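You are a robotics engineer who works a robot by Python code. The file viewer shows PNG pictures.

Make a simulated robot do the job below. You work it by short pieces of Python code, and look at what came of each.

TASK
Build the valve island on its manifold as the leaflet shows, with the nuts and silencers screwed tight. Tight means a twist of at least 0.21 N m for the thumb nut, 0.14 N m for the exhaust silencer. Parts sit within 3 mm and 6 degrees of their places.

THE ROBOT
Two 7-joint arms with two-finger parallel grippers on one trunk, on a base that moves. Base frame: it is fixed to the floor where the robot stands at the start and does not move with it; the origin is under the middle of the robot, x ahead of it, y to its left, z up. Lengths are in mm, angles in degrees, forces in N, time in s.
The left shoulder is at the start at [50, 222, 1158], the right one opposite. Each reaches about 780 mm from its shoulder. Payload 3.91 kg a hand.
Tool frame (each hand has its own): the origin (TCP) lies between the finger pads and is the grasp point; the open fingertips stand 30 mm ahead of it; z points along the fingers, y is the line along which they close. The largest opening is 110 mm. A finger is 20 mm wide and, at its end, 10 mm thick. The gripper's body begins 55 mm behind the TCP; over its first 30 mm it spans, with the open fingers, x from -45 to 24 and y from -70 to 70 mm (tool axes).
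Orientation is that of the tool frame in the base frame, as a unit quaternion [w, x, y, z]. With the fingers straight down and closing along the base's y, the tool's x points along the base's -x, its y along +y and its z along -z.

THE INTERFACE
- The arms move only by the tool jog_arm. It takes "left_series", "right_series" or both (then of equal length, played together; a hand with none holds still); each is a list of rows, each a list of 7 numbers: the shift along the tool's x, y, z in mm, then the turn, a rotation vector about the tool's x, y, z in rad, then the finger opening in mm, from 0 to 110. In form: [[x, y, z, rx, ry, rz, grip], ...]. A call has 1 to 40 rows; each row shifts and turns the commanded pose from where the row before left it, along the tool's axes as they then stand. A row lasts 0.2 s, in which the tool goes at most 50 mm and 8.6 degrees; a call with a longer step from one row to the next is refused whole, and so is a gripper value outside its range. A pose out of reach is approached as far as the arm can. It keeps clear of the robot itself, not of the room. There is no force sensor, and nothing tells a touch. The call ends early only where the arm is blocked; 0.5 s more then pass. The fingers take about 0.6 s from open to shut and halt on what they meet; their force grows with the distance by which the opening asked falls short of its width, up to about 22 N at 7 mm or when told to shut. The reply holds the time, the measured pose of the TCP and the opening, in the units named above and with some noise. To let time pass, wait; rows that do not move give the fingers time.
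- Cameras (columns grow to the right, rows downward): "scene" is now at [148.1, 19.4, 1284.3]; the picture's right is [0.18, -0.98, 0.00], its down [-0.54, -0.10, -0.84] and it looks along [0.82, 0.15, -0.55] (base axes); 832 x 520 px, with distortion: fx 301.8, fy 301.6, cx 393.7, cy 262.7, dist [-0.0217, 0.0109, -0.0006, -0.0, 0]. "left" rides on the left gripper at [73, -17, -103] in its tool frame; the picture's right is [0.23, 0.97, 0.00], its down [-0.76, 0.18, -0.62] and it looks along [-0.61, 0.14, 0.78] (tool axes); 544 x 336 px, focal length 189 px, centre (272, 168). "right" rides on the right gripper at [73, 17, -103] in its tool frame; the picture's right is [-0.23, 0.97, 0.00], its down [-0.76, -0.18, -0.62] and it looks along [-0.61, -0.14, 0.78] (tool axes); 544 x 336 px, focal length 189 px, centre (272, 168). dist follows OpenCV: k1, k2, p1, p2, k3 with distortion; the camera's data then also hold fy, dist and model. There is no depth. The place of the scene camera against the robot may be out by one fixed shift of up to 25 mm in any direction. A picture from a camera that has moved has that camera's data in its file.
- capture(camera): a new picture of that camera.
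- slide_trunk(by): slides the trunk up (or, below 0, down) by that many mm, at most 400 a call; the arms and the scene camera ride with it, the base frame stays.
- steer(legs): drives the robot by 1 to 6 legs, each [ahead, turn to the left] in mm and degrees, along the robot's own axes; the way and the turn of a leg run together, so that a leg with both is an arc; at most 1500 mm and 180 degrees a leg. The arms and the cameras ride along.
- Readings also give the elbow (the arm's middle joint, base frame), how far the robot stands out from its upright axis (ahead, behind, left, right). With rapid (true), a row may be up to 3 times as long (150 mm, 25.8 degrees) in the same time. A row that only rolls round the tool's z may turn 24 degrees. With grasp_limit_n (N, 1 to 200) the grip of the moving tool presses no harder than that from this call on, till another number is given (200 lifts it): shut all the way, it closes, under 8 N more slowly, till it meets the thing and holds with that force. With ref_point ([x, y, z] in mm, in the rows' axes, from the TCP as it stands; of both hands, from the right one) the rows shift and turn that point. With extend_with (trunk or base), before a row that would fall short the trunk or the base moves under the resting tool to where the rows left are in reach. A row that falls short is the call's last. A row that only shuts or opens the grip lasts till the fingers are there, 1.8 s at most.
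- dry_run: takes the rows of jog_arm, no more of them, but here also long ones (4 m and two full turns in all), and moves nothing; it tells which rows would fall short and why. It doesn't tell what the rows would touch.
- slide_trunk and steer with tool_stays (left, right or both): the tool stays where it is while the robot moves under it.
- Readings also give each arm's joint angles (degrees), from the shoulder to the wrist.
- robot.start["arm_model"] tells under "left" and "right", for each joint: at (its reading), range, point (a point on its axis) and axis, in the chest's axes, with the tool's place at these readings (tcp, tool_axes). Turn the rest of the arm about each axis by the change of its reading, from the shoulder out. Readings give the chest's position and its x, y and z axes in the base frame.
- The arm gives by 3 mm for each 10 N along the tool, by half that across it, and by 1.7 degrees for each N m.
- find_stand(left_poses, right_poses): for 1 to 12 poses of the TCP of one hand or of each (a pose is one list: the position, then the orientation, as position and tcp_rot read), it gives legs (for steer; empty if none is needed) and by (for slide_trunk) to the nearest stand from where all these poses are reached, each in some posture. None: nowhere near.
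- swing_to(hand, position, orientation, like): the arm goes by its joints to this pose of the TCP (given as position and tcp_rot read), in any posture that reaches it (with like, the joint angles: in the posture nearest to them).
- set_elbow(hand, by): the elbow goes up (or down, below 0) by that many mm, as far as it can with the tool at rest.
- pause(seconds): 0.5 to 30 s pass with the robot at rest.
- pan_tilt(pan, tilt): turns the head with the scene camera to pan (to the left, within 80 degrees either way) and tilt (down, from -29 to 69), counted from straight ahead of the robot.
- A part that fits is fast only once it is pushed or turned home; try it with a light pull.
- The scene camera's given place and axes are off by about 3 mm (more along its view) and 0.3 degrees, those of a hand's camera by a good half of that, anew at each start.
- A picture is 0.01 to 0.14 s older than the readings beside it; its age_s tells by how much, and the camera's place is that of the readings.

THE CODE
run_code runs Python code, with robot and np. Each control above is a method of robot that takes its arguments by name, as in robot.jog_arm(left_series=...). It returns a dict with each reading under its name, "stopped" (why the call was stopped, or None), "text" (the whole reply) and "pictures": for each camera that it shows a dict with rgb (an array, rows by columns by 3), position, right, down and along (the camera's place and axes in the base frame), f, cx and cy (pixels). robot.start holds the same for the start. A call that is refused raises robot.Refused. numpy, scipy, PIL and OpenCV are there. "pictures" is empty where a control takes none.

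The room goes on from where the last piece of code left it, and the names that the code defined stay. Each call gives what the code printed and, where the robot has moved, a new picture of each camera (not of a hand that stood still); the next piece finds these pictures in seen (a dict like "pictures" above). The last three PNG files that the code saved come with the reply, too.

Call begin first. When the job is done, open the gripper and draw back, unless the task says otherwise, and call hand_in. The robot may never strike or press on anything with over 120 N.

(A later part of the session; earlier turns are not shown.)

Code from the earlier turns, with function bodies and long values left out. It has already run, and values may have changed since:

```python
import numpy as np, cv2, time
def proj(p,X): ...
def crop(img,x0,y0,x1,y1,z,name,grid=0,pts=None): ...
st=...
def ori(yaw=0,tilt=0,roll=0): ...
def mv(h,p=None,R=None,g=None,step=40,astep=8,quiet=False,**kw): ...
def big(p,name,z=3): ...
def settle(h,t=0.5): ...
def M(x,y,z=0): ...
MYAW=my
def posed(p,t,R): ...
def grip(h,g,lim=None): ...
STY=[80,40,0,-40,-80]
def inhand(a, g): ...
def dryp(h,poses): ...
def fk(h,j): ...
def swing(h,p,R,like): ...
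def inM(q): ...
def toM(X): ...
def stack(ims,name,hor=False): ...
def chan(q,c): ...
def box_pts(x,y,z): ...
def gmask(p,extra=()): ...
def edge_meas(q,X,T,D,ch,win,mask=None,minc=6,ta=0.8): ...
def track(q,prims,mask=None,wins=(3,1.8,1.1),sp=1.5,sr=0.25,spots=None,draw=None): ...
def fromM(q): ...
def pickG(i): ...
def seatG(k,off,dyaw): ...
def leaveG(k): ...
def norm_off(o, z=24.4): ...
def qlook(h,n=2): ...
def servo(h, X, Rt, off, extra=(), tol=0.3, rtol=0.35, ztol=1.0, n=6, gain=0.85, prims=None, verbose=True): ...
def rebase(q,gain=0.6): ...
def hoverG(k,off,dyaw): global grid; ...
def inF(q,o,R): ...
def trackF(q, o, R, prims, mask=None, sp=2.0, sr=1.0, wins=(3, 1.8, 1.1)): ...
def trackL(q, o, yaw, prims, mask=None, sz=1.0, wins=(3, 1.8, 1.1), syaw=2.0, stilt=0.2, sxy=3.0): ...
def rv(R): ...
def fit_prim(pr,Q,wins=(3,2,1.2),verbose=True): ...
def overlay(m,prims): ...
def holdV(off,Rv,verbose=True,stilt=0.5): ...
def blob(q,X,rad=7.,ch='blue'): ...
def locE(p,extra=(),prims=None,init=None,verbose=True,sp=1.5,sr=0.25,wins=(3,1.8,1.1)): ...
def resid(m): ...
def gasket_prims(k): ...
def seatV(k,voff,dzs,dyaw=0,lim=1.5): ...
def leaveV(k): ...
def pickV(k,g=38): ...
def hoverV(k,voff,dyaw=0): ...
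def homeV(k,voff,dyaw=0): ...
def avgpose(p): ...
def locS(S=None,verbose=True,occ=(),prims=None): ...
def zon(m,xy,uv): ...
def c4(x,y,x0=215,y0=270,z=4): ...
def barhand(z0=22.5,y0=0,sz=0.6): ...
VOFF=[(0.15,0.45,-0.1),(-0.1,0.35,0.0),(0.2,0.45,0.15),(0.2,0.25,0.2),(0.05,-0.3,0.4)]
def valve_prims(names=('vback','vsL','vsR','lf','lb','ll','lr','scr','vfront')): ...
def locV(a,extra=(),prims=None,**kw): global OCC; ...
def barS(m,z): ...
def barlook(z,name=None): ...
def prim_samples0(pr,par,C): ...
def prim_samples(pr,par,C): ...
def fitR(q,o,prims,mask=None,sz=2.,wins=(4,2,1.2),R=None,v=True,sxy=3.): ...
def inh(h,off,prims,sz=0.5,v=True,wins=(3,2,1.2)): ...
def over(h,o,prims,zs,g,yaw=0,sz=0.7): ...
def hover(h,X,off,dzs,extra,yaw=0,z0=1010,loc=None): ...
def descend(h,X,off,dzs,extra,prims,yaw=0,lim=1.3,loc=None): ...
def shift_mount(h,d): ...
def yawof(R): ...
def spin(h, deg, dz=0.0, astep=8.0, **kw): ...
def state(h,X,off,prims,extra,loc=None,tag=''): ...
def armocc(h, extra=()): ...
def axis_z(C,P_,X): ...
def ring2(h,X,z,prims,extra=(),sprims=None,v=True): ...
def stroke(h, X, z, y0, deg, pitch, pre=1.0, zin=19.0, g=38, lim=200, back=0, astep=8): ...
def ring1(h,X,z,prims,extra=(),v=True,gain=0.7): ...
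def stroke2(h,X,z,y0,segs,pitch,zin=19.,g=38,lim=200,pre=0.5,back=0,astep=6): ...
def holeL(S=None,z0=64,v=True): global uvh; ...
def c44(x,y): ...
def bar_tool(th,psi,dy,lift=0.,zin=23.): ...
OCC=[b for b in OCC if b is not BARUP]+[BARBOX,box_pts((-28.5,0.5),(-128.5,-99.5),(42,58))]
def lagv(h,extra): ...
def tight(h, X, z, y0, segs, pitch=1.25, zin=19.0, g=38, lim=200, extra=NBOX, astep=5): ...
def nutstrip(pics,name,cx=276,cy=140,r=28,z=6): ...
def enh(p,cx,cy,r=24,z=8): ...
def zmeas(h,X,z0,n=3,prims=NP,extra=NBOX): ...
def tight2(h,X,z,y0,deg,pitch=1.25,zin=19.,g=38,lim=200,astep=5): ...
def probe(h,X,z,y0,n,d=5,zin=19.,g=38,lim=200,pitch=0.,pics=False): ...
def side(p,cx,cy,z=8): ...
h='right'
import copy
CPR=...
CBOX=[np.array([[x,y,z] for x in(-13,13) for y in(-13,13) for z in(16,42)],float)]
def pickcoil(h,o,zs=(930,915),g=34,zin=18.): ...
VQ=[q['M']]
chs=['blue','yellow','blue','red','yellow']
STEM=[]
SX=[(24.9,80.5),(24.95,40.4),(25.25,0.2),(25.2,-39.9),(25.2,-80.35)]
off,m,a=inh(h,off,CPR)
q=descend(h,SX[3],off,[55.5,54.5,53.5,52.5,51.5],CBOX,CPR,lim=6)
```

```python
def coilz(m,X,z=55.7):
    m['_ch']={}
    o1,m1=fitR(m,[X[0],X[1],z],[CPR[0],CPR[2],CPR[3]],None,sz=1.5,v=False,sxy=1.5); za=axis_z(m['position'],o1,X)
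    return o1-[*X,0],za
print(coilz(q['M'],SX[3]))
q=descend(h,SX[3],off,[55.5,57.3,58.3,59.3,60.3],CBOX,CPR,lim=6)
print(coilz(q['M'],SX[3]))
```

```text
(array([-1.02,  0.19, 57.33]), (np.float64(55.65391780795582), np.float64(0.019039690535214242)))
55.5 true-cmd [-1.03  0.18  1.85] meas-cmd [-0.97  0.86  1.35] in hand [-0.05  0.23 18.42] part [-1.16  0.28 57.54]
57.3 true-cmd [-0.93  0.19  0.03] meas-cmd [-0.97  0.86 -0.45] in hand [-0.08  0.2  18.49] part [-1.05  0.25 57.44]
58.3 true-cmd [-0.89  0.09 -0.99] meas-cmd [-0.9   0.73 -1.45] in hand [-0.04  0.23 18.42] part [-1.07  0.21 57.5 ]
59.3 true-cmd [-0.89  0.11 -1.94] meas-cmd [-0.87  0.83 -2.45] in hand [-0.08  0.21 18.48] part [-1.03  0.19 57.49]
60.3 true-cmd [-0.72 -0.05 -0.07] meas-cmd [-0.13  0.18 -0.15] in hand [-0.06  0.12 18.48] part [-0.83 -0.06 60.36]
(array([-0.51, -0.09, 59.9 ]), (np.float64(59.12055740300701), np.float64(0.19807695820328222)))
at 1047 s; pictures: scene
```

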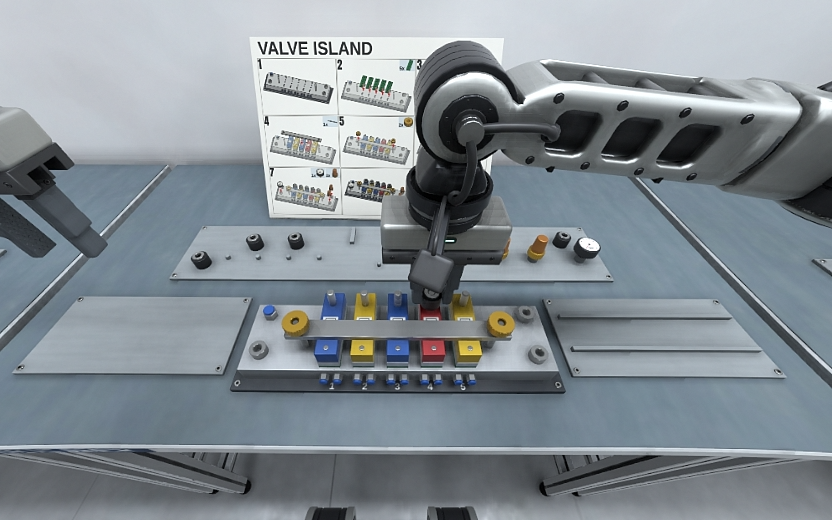

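```python
q=descend(h,SX[3],off,[59.5,58.8,58.1,57.4,56.7,56,55,54,53,52,55,57.4,58.8,57.3],CBOX,CPR,lim=7)
print(coilz(q['M'],SX[3]))
```

```text
59.5 true-cmd [-0.69  0.02 -0.88] meas-cmd [ 0.19  1.24 -1.45] in hand [-0.03  0.14 18.47] part [-0.84  0.01 58.76]
58.8 true-cmd [-0.7  -0.04 -0.12] meas-cmd [ 0.19  1.24 -0.75] in hand [-0.04  0.13 18.48] part [-0.84 -0.06 58.81]
58.1 true-cmd [-0.65  0.09 -0.57] meas-cmd [ 0.28  0.16 -0.75] in hand [-0.06  0.12 18.5 ] part [-0.78  0.07 57.63]
57.4 true-cmd [-0.59  0.02  0.11] meas-cmd [ 0.28  0.16 -0.05] in hand [-0.05  0.15 18.47] part [-0.74  0.02 57.65]
56.7 true-cmd [-0.74 -0.03  0.3 ] meas-cmd [-0.24 -0.2   0.95] in hand [-0.03  0.22 18.41] part [-0.88  0.05 57.2 ]
56 true-cmd [-0.73  0.08  1.04] meas-cmd [-0.24 -0.2   1.65] in hand [-0.05  0.21 18.44] part [-0.85  0.16 57.21]
55 true-cmd [-0.69  0.06  1.96] meas-cmd [-0.24 -0.2   2.65] in hand [-0.04  0.21 18.43] part [-0.83  0.13 57.14]
54 true-cmd [-0.69  0.01  2.92] meas-cmd [-0.24 -0.2   3.65] in hand [-0.07  0.2  18.47] part [-0.8   0.08 57.06]
53 true-cmd [-0.76  0.04  3.96] meas-cmd [-0.24 -0.2   4.65] in hand [-0.04  0.19 18.47] part [-0.87  0.11 57.1 ]
52 true-cmd [-0.69  0.    4.9 ] meas-cmd [-0.34 -0.17  5.65] in hand [-0.06  0.16 18.49] part [-0.77  0.04 57.02]
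55 true-cmd [-0.7   0.14  2.  ] meas-cmd [-0.22 -0.1   2.65] in hand [-0.07  0.15 18.48] part [-0.79  0.16 57.13]
57.4 true-cmd [-0.71  0.06 -0.36] meas-cmd [-0.24 -0.2   0.25] in hand [-0.04  0.18 18.46] part [-0.84  0.09 57.19]
58.8 true-cmd [-0.7   0.01 -0.43] meas-cmd [-0.68  0.77 -0.05] in hand [-0.09  0.12 18.53] part [-0.79 -0.02 58.45]
57.3 true-cmd [-0.59  0.2   0.24] meas-cmd [1.04 1.6  0.25] in hand [-0.05  0.16 18.51] part [-0.75  0.2  57.64]
(array([-0.66,  0.18, 57.55]), (np.float64(56.441475856780016), np.float64(0.038974627948686176)))
at 1060 s; pictures: scene
```

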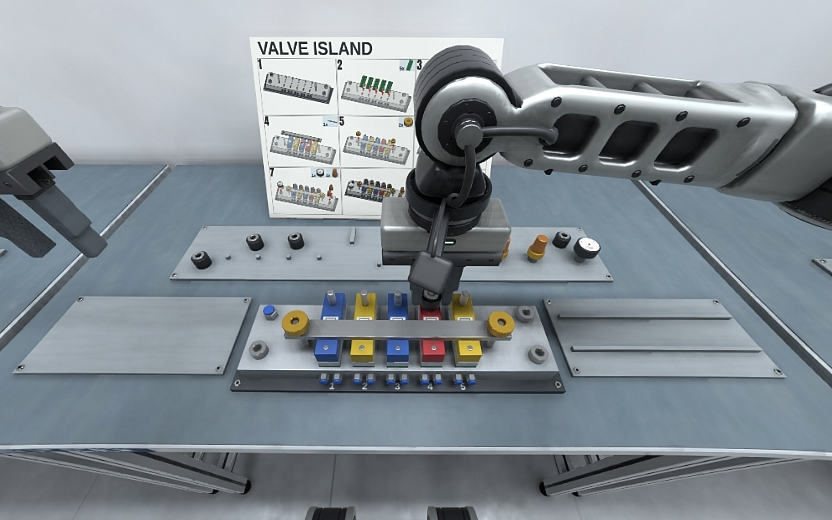

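```python
q=descend(h,SX[3],off,[55,52,50.5,49,47.5],CBOX,CPR,lim=12)
print(coilz(q['M'],SX[3]))
q=descend(h,SX[3],off,[52,55.5],CBOX,CPR,lim=12)
print(coilz(q['M'],SX[3]))
crop(q,235,100,315,175,10,'a.png')
```

```text
55 true-cmd [-0.7   0.1   1.94] meas-cmd [0.09 0.22 1.55] in hand [-0.08  0.15 18.51] part [-0.78  0.13 57.04]
52 true-cmd [-0.53  0.3   4.92] meas-cmd [0.12 0.32 4.55] in hand [-0.05  0.14 18.49] part [-0.66  0.3  57.03]
50.5 true-cmd [-0.63  0.13  6.41] meas-cmd [0.12 0.32 5.95] in hand [-0.01  0.14 18.43] part [-0.77  0.16 57.1 ]
49 true-cmd [-0.67  0.2   7.83] meas-cmd [0.03 0.35 7.45] in hand [-0.03  0.14 18.41] part [-0.73  0.22 57.03]
47.5 true-cmd [-0.72  0.14  8.86] meas-cmd [-0.09 -0.04  8.85] in hand [-0.12  0.14 18.18] part [-0.66  0.21 56.79]
(array([-0.59,  0.27, 56.82]), (np.float64(55.81283906119127), np.float64(0.15049020215570058)))
52 true-cmd [-0.73  0.08  4.43] meas-cmd [ 0.01 -0.07  4.35] in hand [-0.13  0.17 18.19] part [-0.68  0.18 56.86]
55.5 true-cmd [-0.64  0.06  1.08] meas-cmd [ 0.01 -0.07  0.95] in hand [-0.13  0.17 18.19] part [-0.68  0.11 56.99]
(array([-0.7 ,  0.14, 57.11]), (np.float64(55.965123239583974), np.float64(0.0032474126902541367)))
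at 1069 s; pictures: scene, a.png
```

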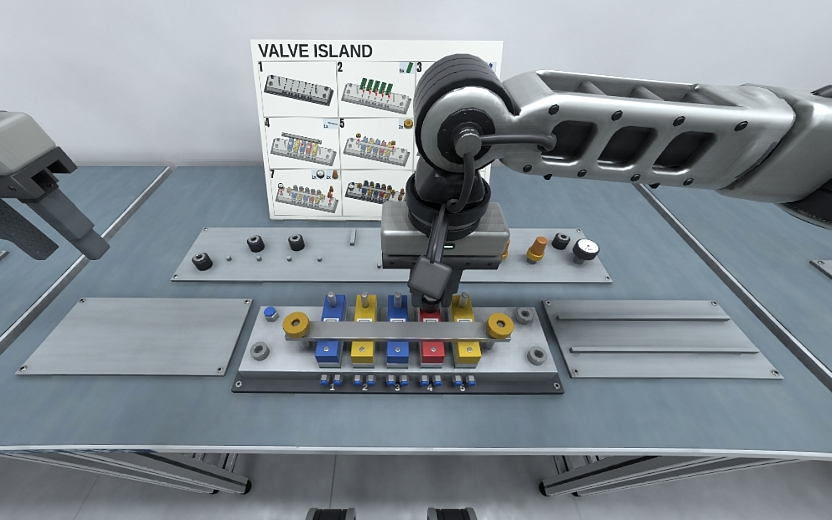

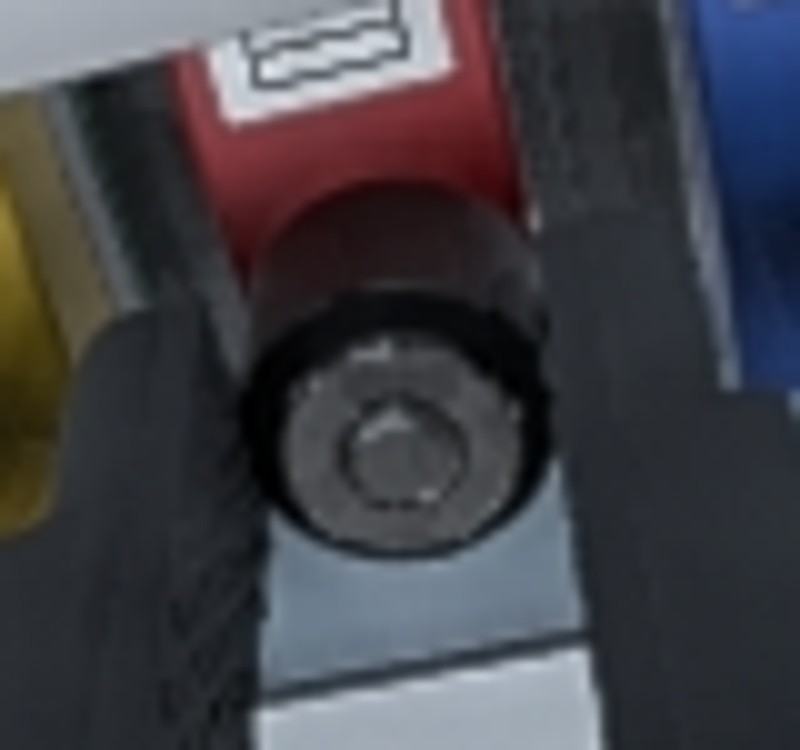

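```python
def letgo(h,X,off,dz=57.,g=30,up=105):
    Rt=ori(MYAW); mv(h,M(X[0],X[1],dz)-Rt@off,Rt,step=1.5,quiet=True); settle(h)
    grip(h,g,200)
    mv(h,M(X[0],X[1],dz+20)-Rt@off,Rt,step=5,quiet=True)
    mv(h,M(X[0],X[1],up)-Rt@off,Rt,step=15,quiet=True); settle(h)
    a=qlook(h,4); q=locE(a,verbose=False); m=q['M']; m['mask']=gmask(a); print('coil',coilz(m,X)); return m
m0=letgo(h,SX[3],off,56.8)
VQ=[m0]
for (dx,y,dz) in [(-40,-40,85),(20,-100,90),(20,20,90),(-30,20,85)]:
    mv(h,M(25+dx,y,dz+18),ori(MYAW),g=60,step=20,quiet=True); settle(h)
    a=qlook(h,4); qq=locE(a,verbose=False); m=qq['M']; m['mask']=gmask(a); m['_ch']={}; VQ.append(m); print(qq['n'],'%.2f'%qq['rms'],coilz(m,SX[3]))
prs=[]
for pr in (CPR[0],CPR[2],CPR[3]):
    p2=copy.deepcopy(pr); p2['p']=np.array(p2['p'],float)+[*SX[3],55.7,0]; p2['sg']=[2,2,2,0.3]; fit_prim(p2,VQ,wins=(2,1.5,1.2)); prs.append(p2)
ims=[]
for m in VQ:
    u=proj(m,[*SX[3],45]); x,y=int(u[0]),int(u[1]); g=m['rgb'][y-26:y+26,x-26:x+26][::-1,::-1]
    ims.append(cv2.resize((255*(g/255.)**0.7).astype(np.uint8),None,fx=6,fy=6,interpolation=cv2.INTER_CUBIC))
stack(ims,'a.png',hor=True)
```

```text
grip right 30 -> 30.0
coil (array([-0.92,  0.11, 57.96]), (np.float64(55.860718398514365), np.float64(0.08513861707795049)))
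266 0.10 (array([-0.71,  0.27, 56.86]), (np.float64(55.894192292522064), np.float64(0.17204864249483037)))
90 0.11 (array([-0.7 , -0.44, 58.34]), (np.float64(56.52215222965302), np.float64(0.11243035738514323)))
96 0.21 (array([-0.48,  0.49, 57.81]), (np.float64(56.67966463195086), np.float64(0.10786998606644574)))
279 0.11 (array([-1.42,  1.23, 54.32]), (np.float64(52.06824321266825), np.float64(0.15924107235765447)))
ring [ 25.2  -39.88  56.49   8.9 ] n 95 views 4 mad 0.257
far [ 24.94 -39.85  54.16  12.06] n 59 views 4 mad 0.222
bot [ 24.78 -39.88  35.12  11.93] n 54 views 4 mad 0.170
at 1080 s; pictures: scene, right, a.png
```

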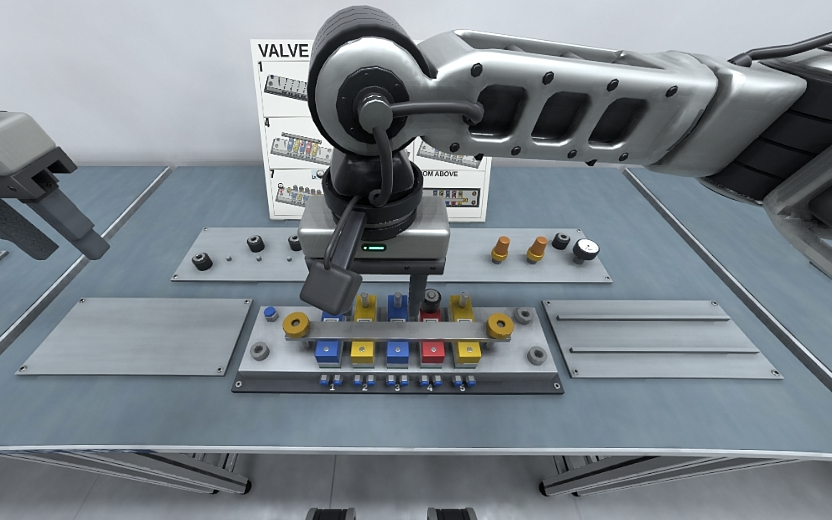

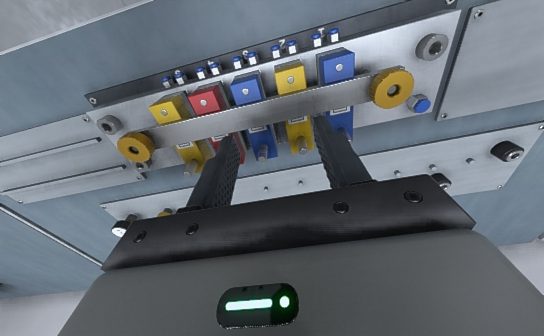

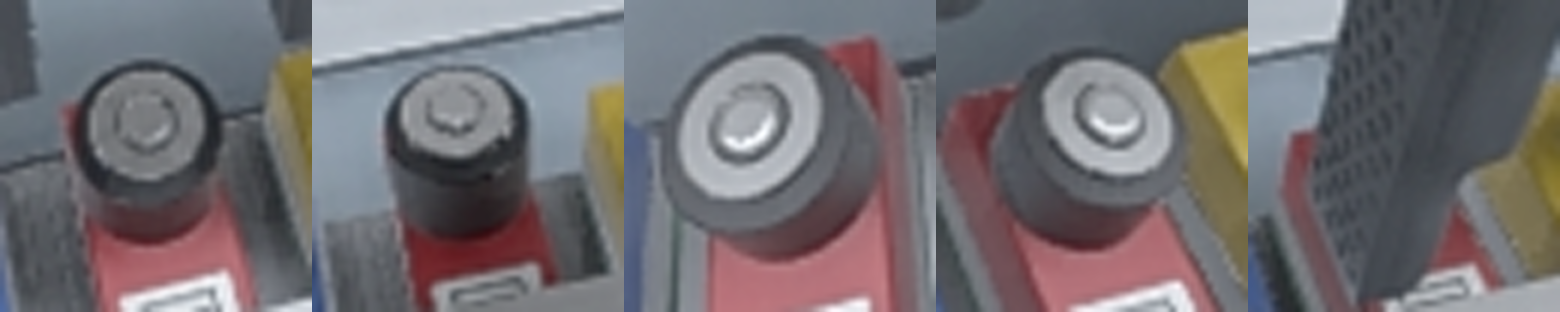

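```python
def addcoil(k): OCC.append(np.array([[SX[k][0]+x,SX[k][1]+y,z] for x in(-11,11) for y in(-11,11) for z in(33,57)],float))
addcoil(3)
c,Rc=st.cmd[h]; mv(h,[c[0],c[1],1025],ori(0),g=34,step=20,quiet=True)
mv(h,[645.6,-299,1010],ori(0),step=40,quiet=True)
mv(h,[645.6,-299,965],ori(0),step=20,quiet=True); settle(h); a=qlook(h,3)
o,m=fitR(posed(a,*a['cmd']),[645.6,-299,889.2],CPR,gmask(a),sz=0.5,wins=(5,3,1.5))
u=proj(m,[0,0,-8]); x,y=int(u[0]),int(u[1]); crop(a,x-45,y-45,x+45,y+35,10,'a.png',pts=overlay(m,CPR))
```

```text
ring [ 645.99 -299.19  889.28] 72 0.12 [0.17 0.07 0.41]
at 1085 s; pictures: scene, right, a.png
```

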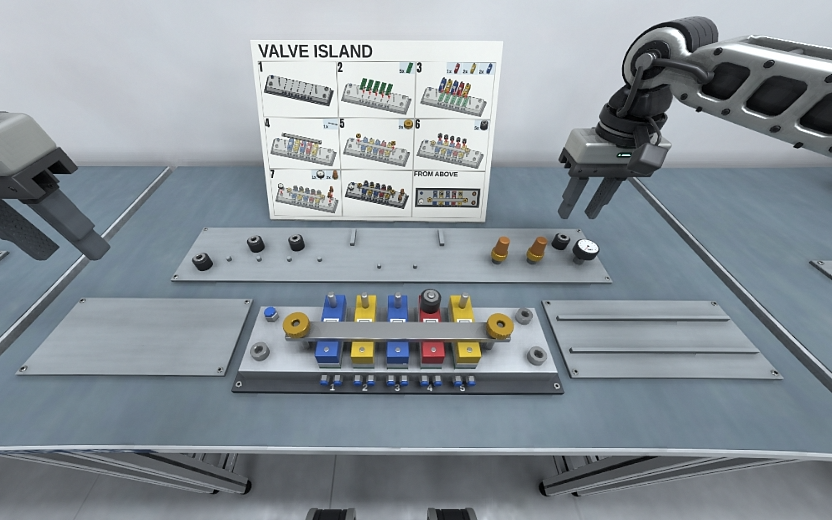

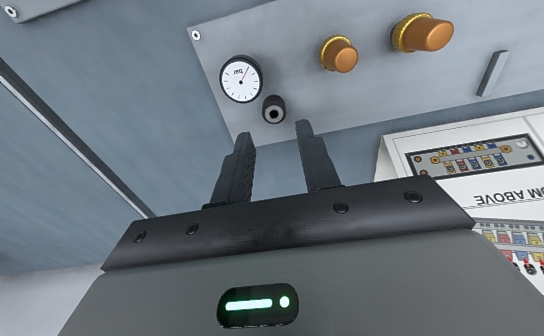

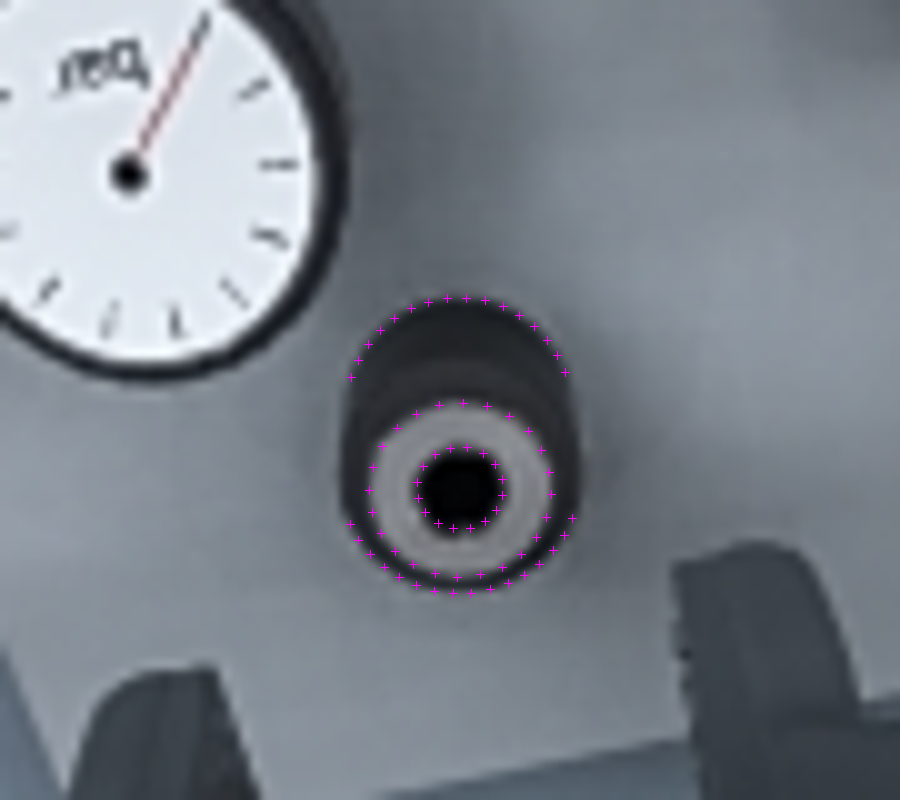

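```python
off,m,a=pickcoil('right',[646,-299.2,889.2],zs=(940,918))
c,Rc=st.cmd[h]; mv(h,[c[0],c[1],1020],Rc,step=20,quiet=True)
X=(SX[4][0]-0.4,SX[4][1])
q=hover(h,X,off,[105,90,84,82.5,82],CBOX,z0=1020)
big(q,'a.png',2)
```

```text
ring [ 646.39 -299.52  889.03] 72 0.14 [0.18 0.07 0.37]
  meas-cmd [-0.57  1.38  0.5 ]
ring [ 646.59 -298.89  888.87] 71 0.13 [0.18 0.07 0.33]
  meas-cmd [-0.62 -0.92  1.  ]
 in hand [ 0.56  0.11 18.46] 72 0.17 [0.19 0.07 0.34]
 grip right 0 -> 23.2
 in hand [ 0.56  0.2  18.59] 69 0.16 [0.18 0.07 0.31]
 in hand [ 0.53  0.19 18.71] 69 0.17 [0.18 0.07 0.31]
105 part [ -1.71  -0.28 105.95] rot [-0.12 -0.24 -0.15] n 151 mad 0.20 sd [0.32 0.37 0.23]
90 part [ 0.19 -0.01 89.75] rot [-0.12 -0.28 -0.16] n 139 mad 0.20 sd [0.29 0.36 0.28]
84 part [ 0.22 -0.05 83.76] rot [ 0.2   0.03 -0.12] n 132 mad 0.21 sd [0.27 0.35 0.3 ]
82.5 part [ 0.17  0.25 82.85] rot [ 0.16  0.01 -0.11] n 132 mad 0.20 sd [0.28 0.34 0.29]
82 part [ 0.25  0.16 82.87] rot [ 0.16  0.02 -0.12] n 132 mad 0.21 sd [0.27 0.35 0.29]
at 1102 s; pictures: scene, right, a.png
```

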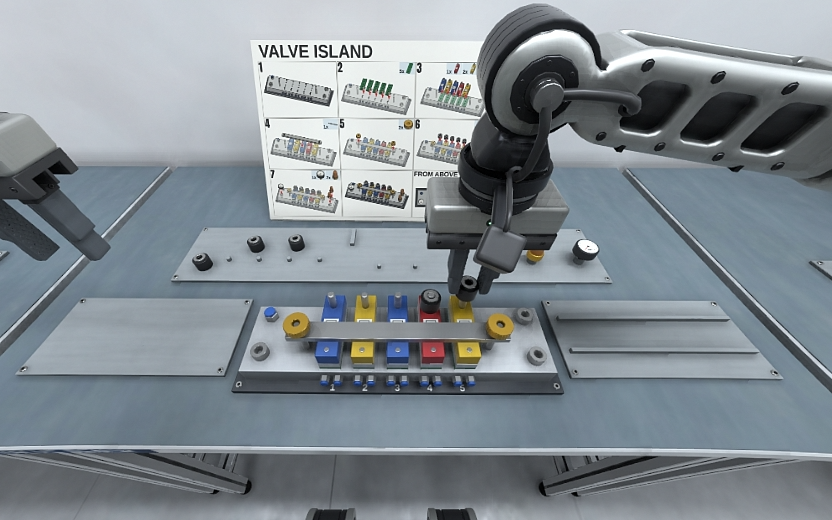

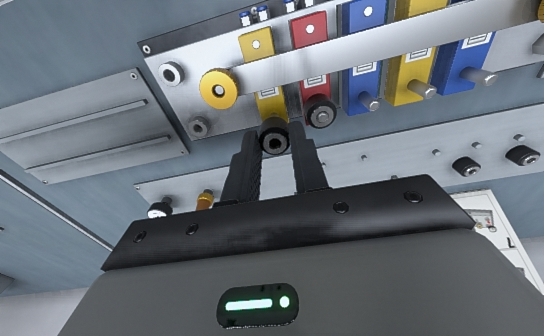

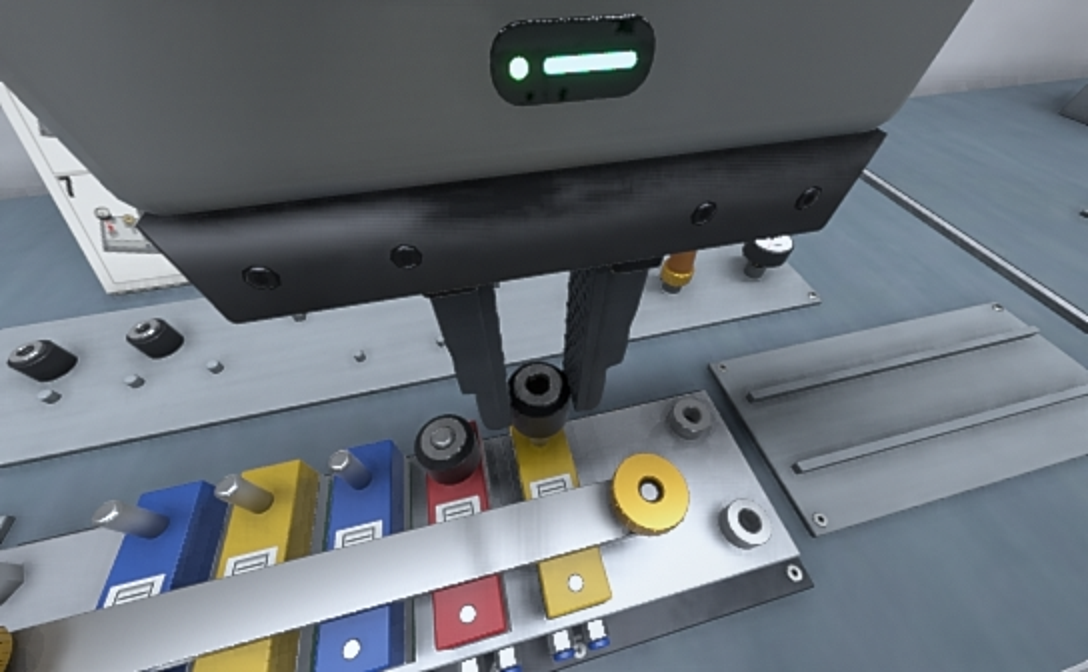

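```python
q=descend(h,X,off,[79.5,78,76,73,68,62,59],CBOX,CPR,lim=1.6)
zt=toM(q['T'][0]+q['T'][1]@off)[2]
if zt<61:
    q=descend(h,X,off,[56,53,50.5,55.5],CBOX,CPR,lim=9)
    print(coilz(q['M'],SX[4]))
    m0=letgo(h,X,off,56.6,g=28); addcoil(4)
    crop(m0,200,70,380,170,8,'a.png')
```

```text
79.5 true-cmd [-0.24  0.06  0.27] meas-cmd [ 1.23  0.43 -0.35] in hand [ 0.51  0.19 18.73] part [-0.24  0.13 79.75]
78 true-cmd [-0.47  0.32  1.63] meas-cmd [1.13 0.46 0.85] in hand [ 0.55  0.19 18.7 ] part [-0.57  0.37 79.63]
stalled
at 1104 s; pictures: scene, right
```

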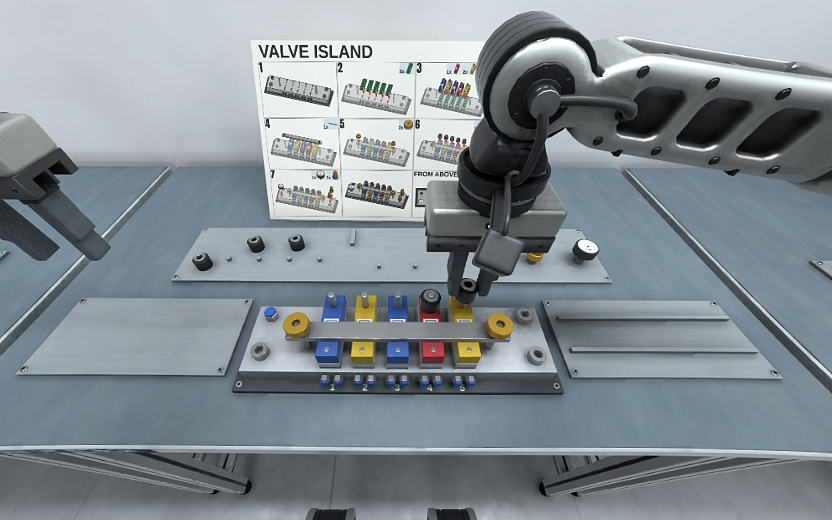

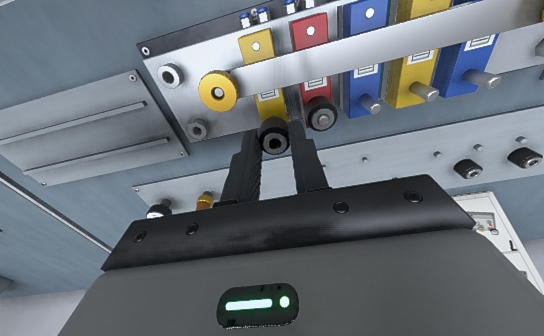

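```python
def seek(h,X,off,dz,extra,prims,r=0.8,drop=0.9,dirs=None,yaw=0):
    Rt=ori(MYAW+yaw)
    for d in dirs or [(-1,0.6),(0,1),(-1,-0.6),(0,-1),(1,-0.6),(1,0.6)]:
        Xn=(X[0]+r*d[0],X[1]+r*d[1]); mv(h,M(Xn[0],Xn[1],dz)-Rt@off,Rt,step=0.6,quiet=True); settle(h)
        a=qlook(h,2); q=locE(a,extra,verbose=False); t,R=q['T']; e=t-st.cmd[h][0]
        print(d,'true-cmd',e,'part',toM(t+R@off)-[X[0],X[1],0])
        if e[2]<drop: return Xn,q
    return None,q
Xn,q=seek(h,X,off,77.8,CBOX,CPR)
print(Xn)
```

```text
(-1, 0.6) true-cmd [ 0.17 -0.4   0.13] part [-0.64  0.15 77.93]
(24.0, -79.86999999999999)
at 1105 s; pictures: scene
```

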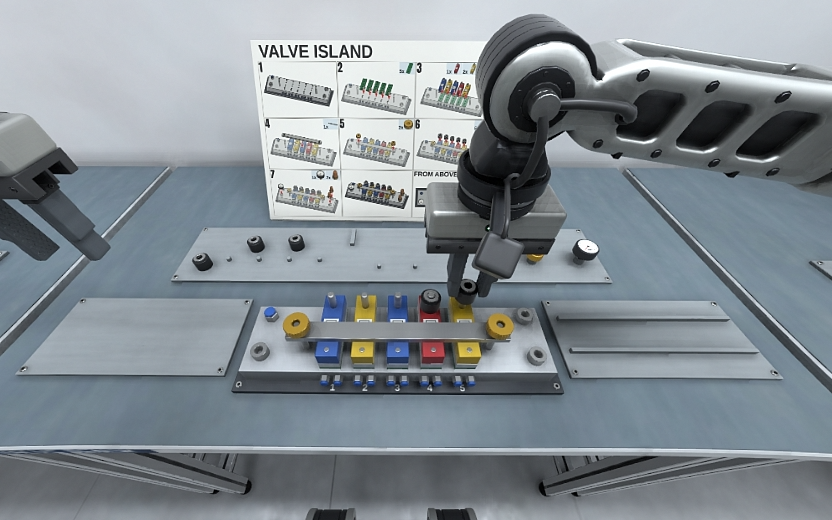

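```python
X=(24.2,-80.2)
q=descend(h,X,off,[76,73,68,62,59],CBOX,CPR,lim=2.2)
zt=toM(q['T'][0]+q['T'][1]@off)[2]
if zt<61:
    q=descend(h,X,off,[56,53,50.5,55.5],CBOX,CPR,lim=9)
    print(coilz(q['M'],SX[4]))
    m0=letgo(h,X,off,56.6,g=28); addcoil(4); print(coilz(m0,SX[4]))
    crop(m0,200,70,380,170,8,'a.png')
```

```text
76 true-cmd [-0.16  0.11  0.7 ] meas-cmd [-0.74 -0.93  0.25] in hand [ 0.6   0.22 18.66] part [-0.23  0.2  76.75]
73 true-cmd [-0.07 -0.09 -0.1 ] meas-cmd [ 0.34  0.21 -1.85] in hand [ 0.5   0.19 18.78] part [-0.05 -0.02 72.83]
68 true-cmd [-0.08 -0.19 -0.06] meas-cmd [ 0.87 -0.79 -0.25] in hand [ 0.5   0.19 18.81] part [-0.06 -0.11 67.83]
62 true-cmd [-0.06 -0.17  0.37] meas-cmd [0.37 0.3  0.35] in hand [ 0.55  0.19 18.8 ] part [-0.1  -0.1  62.27]
59 true-cmd [-0.18  0.02 -0.24] meas-cmd [-0.25 -0.03 -1.65] in hand [ 0.54  0.18 18.86] part [-0.2   0.08 58.61]
56 true-cmd [-0.41 -0.15  1.72] meas-cmd [ 0.8  -0.35  1.25] in hand [ 0.56  0.19 18.81] part [-0.44 -0.09 57.62]
53 true-cmd [-0.38 -0.17  4.66] meas-cmd [ 0.8  -0.35  4.25] in hand [ 0.54  0.17 18.86] part [-0.37 -0.12 57.5 ]
50.5 true-cmd [-0.37 -0.36  6.97] meas-cmd [ 0.77 -0.45  6.75] in hand [ 0.54  0.16 18.86] part [-0.34 -0.29 57.32]
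55.5 true-cmd [-0.32 -0.22  2.09] meas-cmd [ 0.8  -0.35  1.75] in hand [ 0.55  0.16 18.83] part [-0.31 -0.17 57.46]
(array([-1.08, -0.02, 57.12]), (np.float64(55.389927852472525), np.float64(0.23490656761927248)))
 grip right 28 -> 27.9
coil (array([-0.21, -0.  , 58.02]), (np.float64(57.562346999515825), np.float64(0.044629800222945666)))
(array([-1.17,  0.14, 57.93]), (np.float64(55.277570930994216), np.float64(0.09862829748848587)))
at 1122 s; pictures: scene, right, a.png
```

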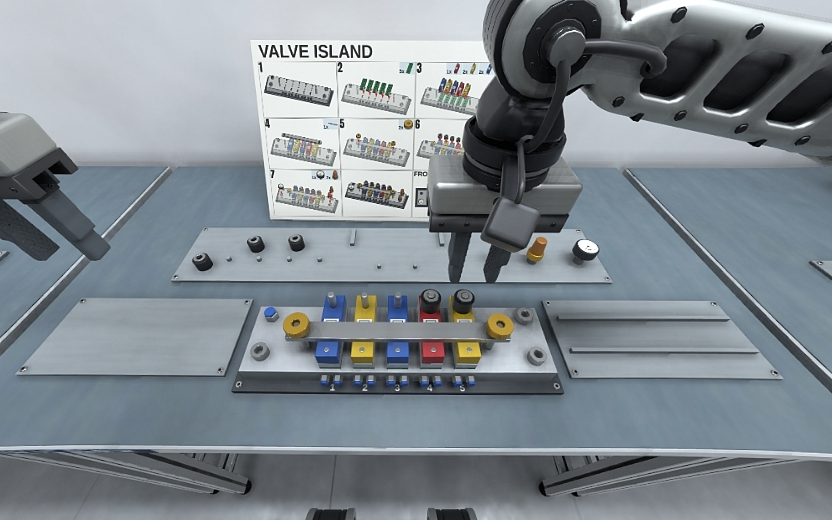

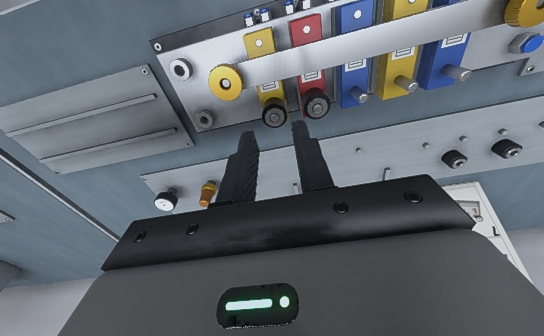

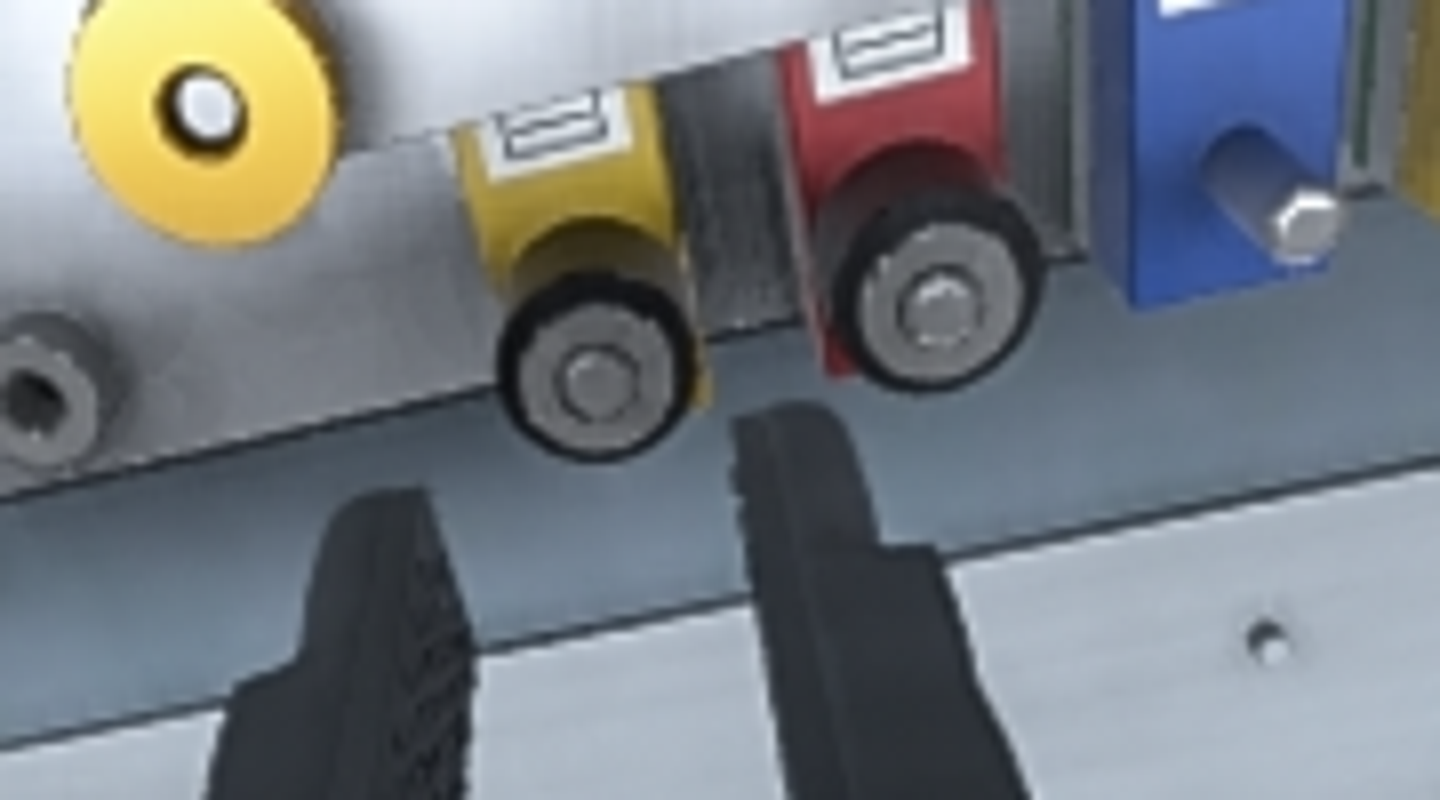

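```python
c,Rc=st.cmd['right']; mv('right',[c[0],c[1],1040],ori(0),step=25,quiet=True); mv('right',[480,-330,1050],ori(0),g=44,step=40,quiet=True)
h='left'
mv(h,[645,170,1010],ori(0),g=34,step=40,quiet=True)
mv(h,[645,170,965],ori(0),step=20,quiet=True); settle(h); a=qlook(h,3)
o,m=fitR(posed(a,*a['cmd']),[645,170,889.3],CPR,gmask(a),sz=0.3,wins=(5,3,1.5)); print(a['tcp']-a['cmd'][0])
u=proj(m,[0,0,-8]); x,y=int(u[0]),int(u[1]); crop(a,x-45,y-45,x+45,y+35,10,'a.png',pts=overlay(m,CPR))
```

```text
ring [643.32 168.05 889.16] 72 0.16 [0.13 0.07 0.28]
[-0.76 -0.03  1.2 ]
at 1128 s; pictures: scene, right, left, a.png
```

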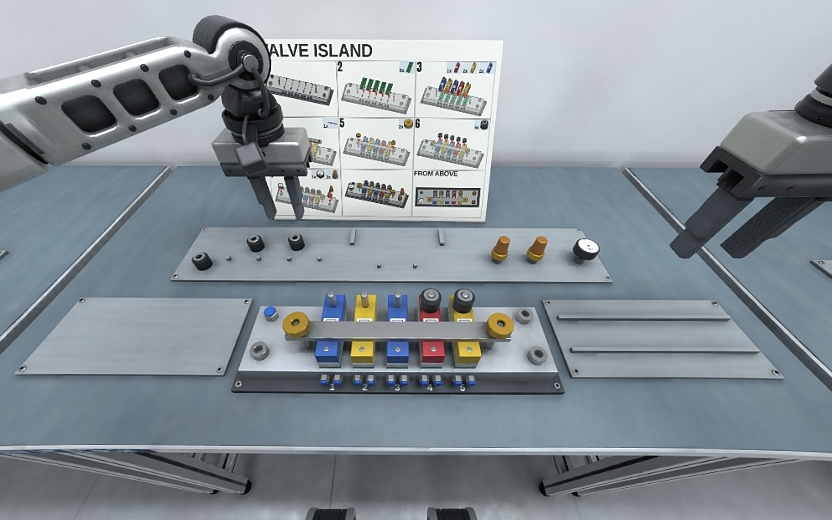

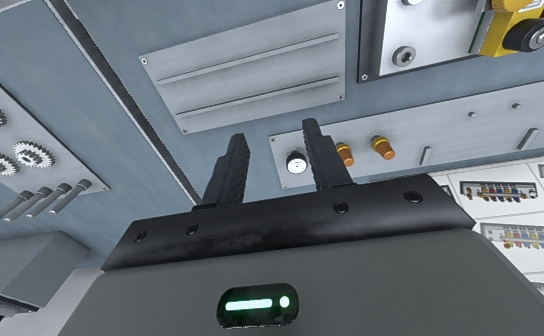

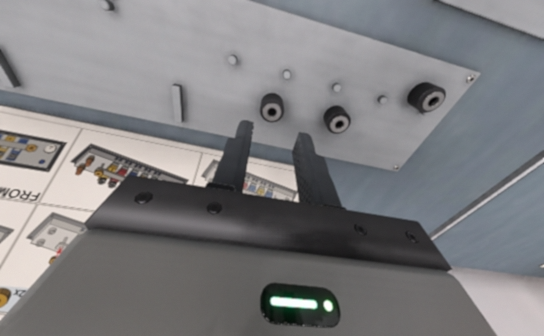

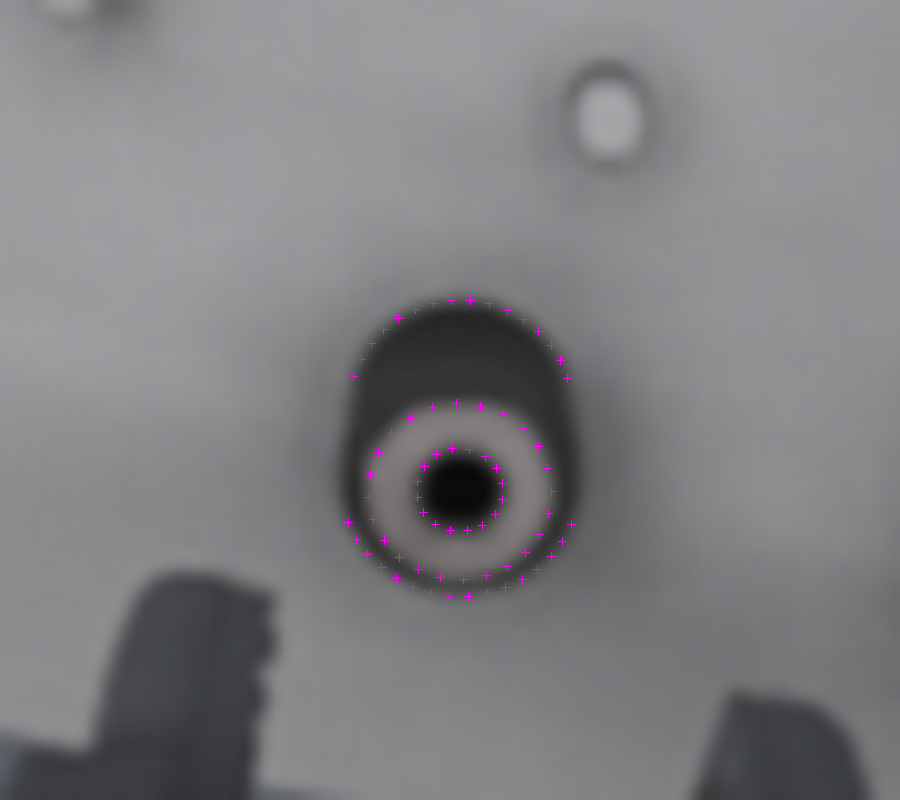

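```python
off,m,a=pickcoil('left',[643.3,168.05,889.2],zs=(940,918))
c,Rc=st.cmd[h]; mv(h,[c[0],c[1],1020],Rc,step=20,quiet=True)
X=(SX[2][0]-0.3,SX[2][1])
q=hover(h,X,off,[105,90,84,82.5,82],CBOX,z0=1020)
print(coilz(q['M'],SX[3]))
big(q,'a.png',2)
```

```text
ring [642.53 167.57 888.53] 72 0.26 [0.19 0.08 0.39]
  meas-cmd [-0.36  2.11  1.1 ]
ring [643.12 167.55 887.93] 72 0.29 [0.19 0.08 0.35]
  meas-cmd [-0.44  0.13  2.6 ]
 in hand [-0.57 -0.23 18.34] 72 0.32 [0.21 0.08 0.36]
 grip left 0 -> 23.8
 in hand [-0.65 -0.14 18.46] 72 0.32 [0.19 0.08 0.32]
 in hand [-0.61 -0.11 18.68] 72 0.28 [0.18 0.08 0.31]
105 part [ -1.05   0.79 105.56] rot [-0.1  -0.09  0.07] n 219 mad 0.18 sd [0.29 0.16 0.1 ]
90 part [-0.61 -0.28 90.35] rot [ 0.06 -0.14  0.12] n 198 mad 0.19 sd [0.28 0.46 0.1 ]
84 part [-0.49 -0.06 83.8 ] rot [ 0.03 -0.13  0.12] n 184 mad 0.25 sd [0.27 0.45 0.13]
82.5 part [-0.53  0.09 82.8 ] rot [ 0.03 -0.14  0.11] n 186 mad 0.23 sd [0.26 0.45 0.11]
82 part [ 0.55 -0.03 81.49] rot [ 0.04 -0.13  0.12] n 180 mad 0.24 sd [0.26 0.46 0.13]
(array([-0.62,  0.54, 57.61]), (np.float64(56.192267466992405), np.float64(0.33758683730719063)))
at 1145 s; pictures: scene, left, a.png
```

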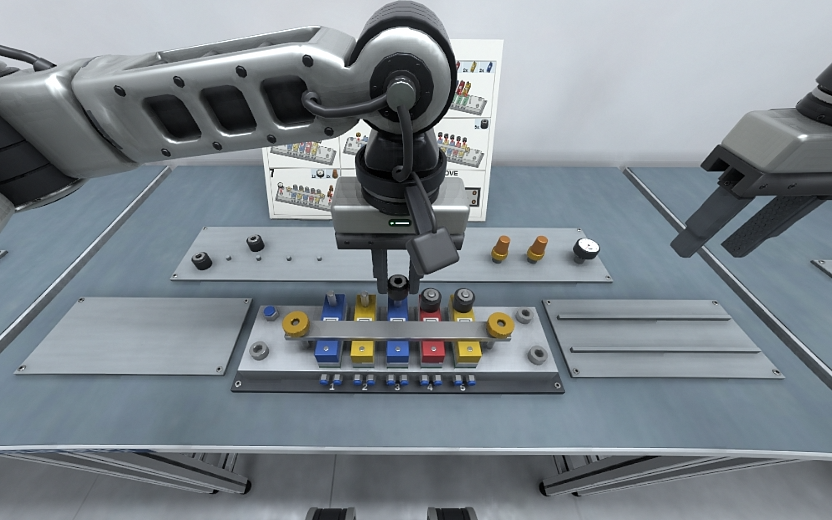

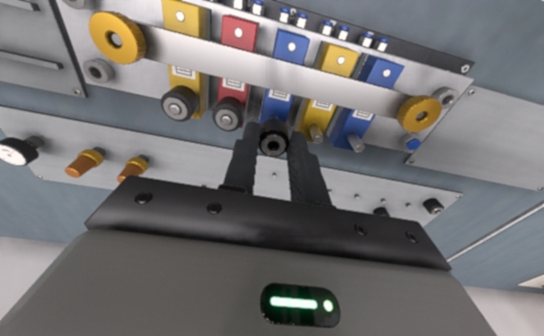

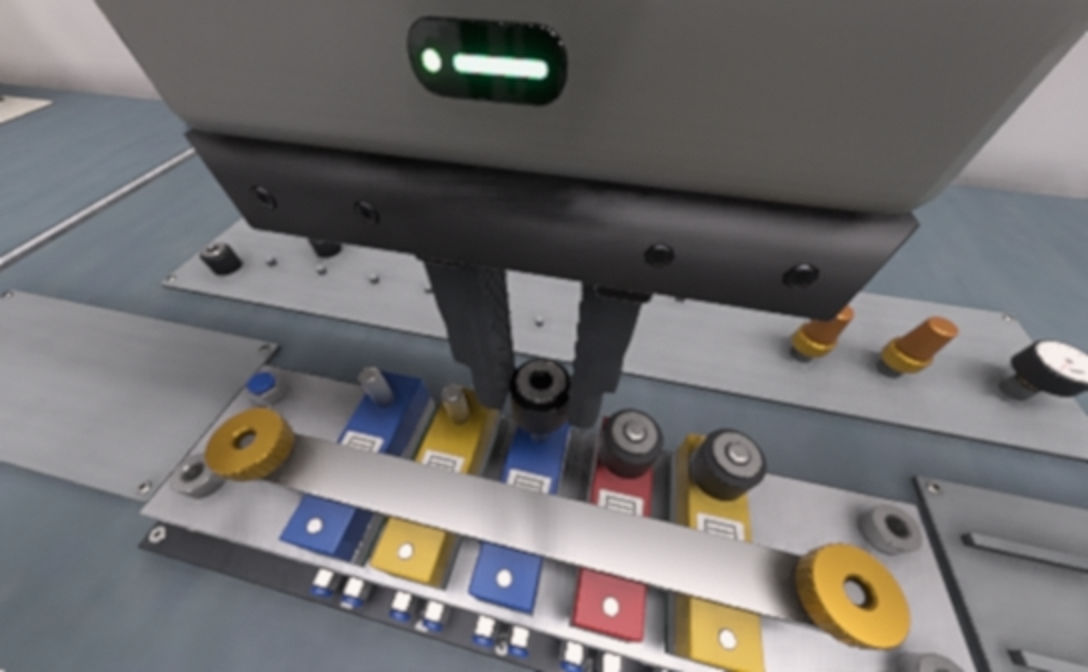

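```python
def putcoil(h,k,X,off):
    q=descend(h,X,off,[79.5,77.8],CBOX,CPR,lim=1.3); e=q['T'][0]-st.cmd[h][0]
    if e[2]>1.3:
        Xn,q=seek(h,X,off,77.6,CBOX,CPR,dirs=[(-1,0),(-0.5,0.9),(0.5,0.9),(1,0),(0.5,-0.9),(-0.5,-0.9),(-1.6,0),(1.6,0)])
        assert Xn is not None
        p=toM(q['T'][0]+q['T'][1]@off); X=((Xn[0]+p[0])/2,(Xn[1]+p[1])/2)
    q=descend(h,X,off,[76,73,68,62,59],CBOX,CPR,lim=2.2)
    zt=toM(q['T'][0]+q['T'][1]@off)[2]; assert zt<61
    q=descend(h,X,off,[56,53,50.5,55.5],CBOX,CPR,lim=9)
    zt=toM(q['T'][0]+q['T'][1]@off)[2]
    m0=letgo(h,X,off,zt-0.4,g=28); addcoil(k); print('on its axis',coilz(m0,SX[k])); return m0
m0=putcoil(h,2,X,off)
crop(m0,180,70,360,170,8,'a.png')
```

```text
79.5 true-cmd [ 0.18 -0.42 -0.06] meas-cmd [-0.65 -1.36  0.37] in hand [-0.66 -0.1  18.73] part [ 0.17 -0.4  79.39]
77.8 true-cmd [-0.3  -0.42 -0.24] meas-cmd [ 0.34 -0.2  -1.03] in hand [-0.59 -0.12 18.66] part [-0.39 -0.42 77.58]
76 true-cmd [-0.05 -0.13  0.35] meas-cmd [ 0.76 -0.54  0.97] in hand [-0.81 -0.1  18.89] part [ 0.03 -0.1  76.14]
73 true-cmd [-0.26  0.06 -0.31] meas-cmd [-0.34 -1.04 -1.13] in hand [-0.7  -0.11 18.79] part [-0.23  0.05 72.58]
68 true-cmd [-0.4  -0.12 -0.25] meas-cmd [-0.36 -0.09 -0.13] in hand [-0.57 -0.12 18.69] part [-0.49 -0.14 67.74]
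62 true-cmd [-0.36  0.17  0.08] meas-cmd [-0.1   0.77  0.37] in hand [-0.22 -0.14 18.33] part [-0.82  0.14 62.43]
59 true-cmd [-0.47  0.18 -0.05] meas-cmd [-1.05  0.75  0.97] in hand [-0.4  -0.12 18.62] part [-0.74  0.16 59.01]
56 true-cmd [-0.6  -0.13  1.05] meas-cmd [ 0.83 -0.98  2.47] in hand [-0.56 -0.04 18.84] part [-0.72 -0.07 56.89]
53 true-cmd [-0.65 -0.22  4.06] meas-cmd [ 0.83 -0.98  5.47] in hand [-0.52 -0.08 18.78] part [-0.79 -0.19 56.97]
50.5 true-cmd [-0.65 -0.13  6.49] meas-cmd [ 0.83 -0.98  7.97] in hand [-0.46 -0.11 18.7 ] part [-0.82 -0.15 56.98]
55.5 true-cmd [-0.69 -0.12  1.52] meas-cmd [ 0.83 -0.98  2.97] in hand [-0.36 -0.12 18.57] part [-0.96 -0.15 57.13]
 grip left 28 -> 27.9
coil (array([-0.57, -0.4 , 57.39]), (np.float64(55.9314534829542), np.float64(0.2556939987128877)))
on its axis (array([-0.86, -0.4 , 57.37]), (np.float64(55.27678123821363), np.float64(0.18757937463103946)))
at 1164 s; pictures: scene, left, a.png
```

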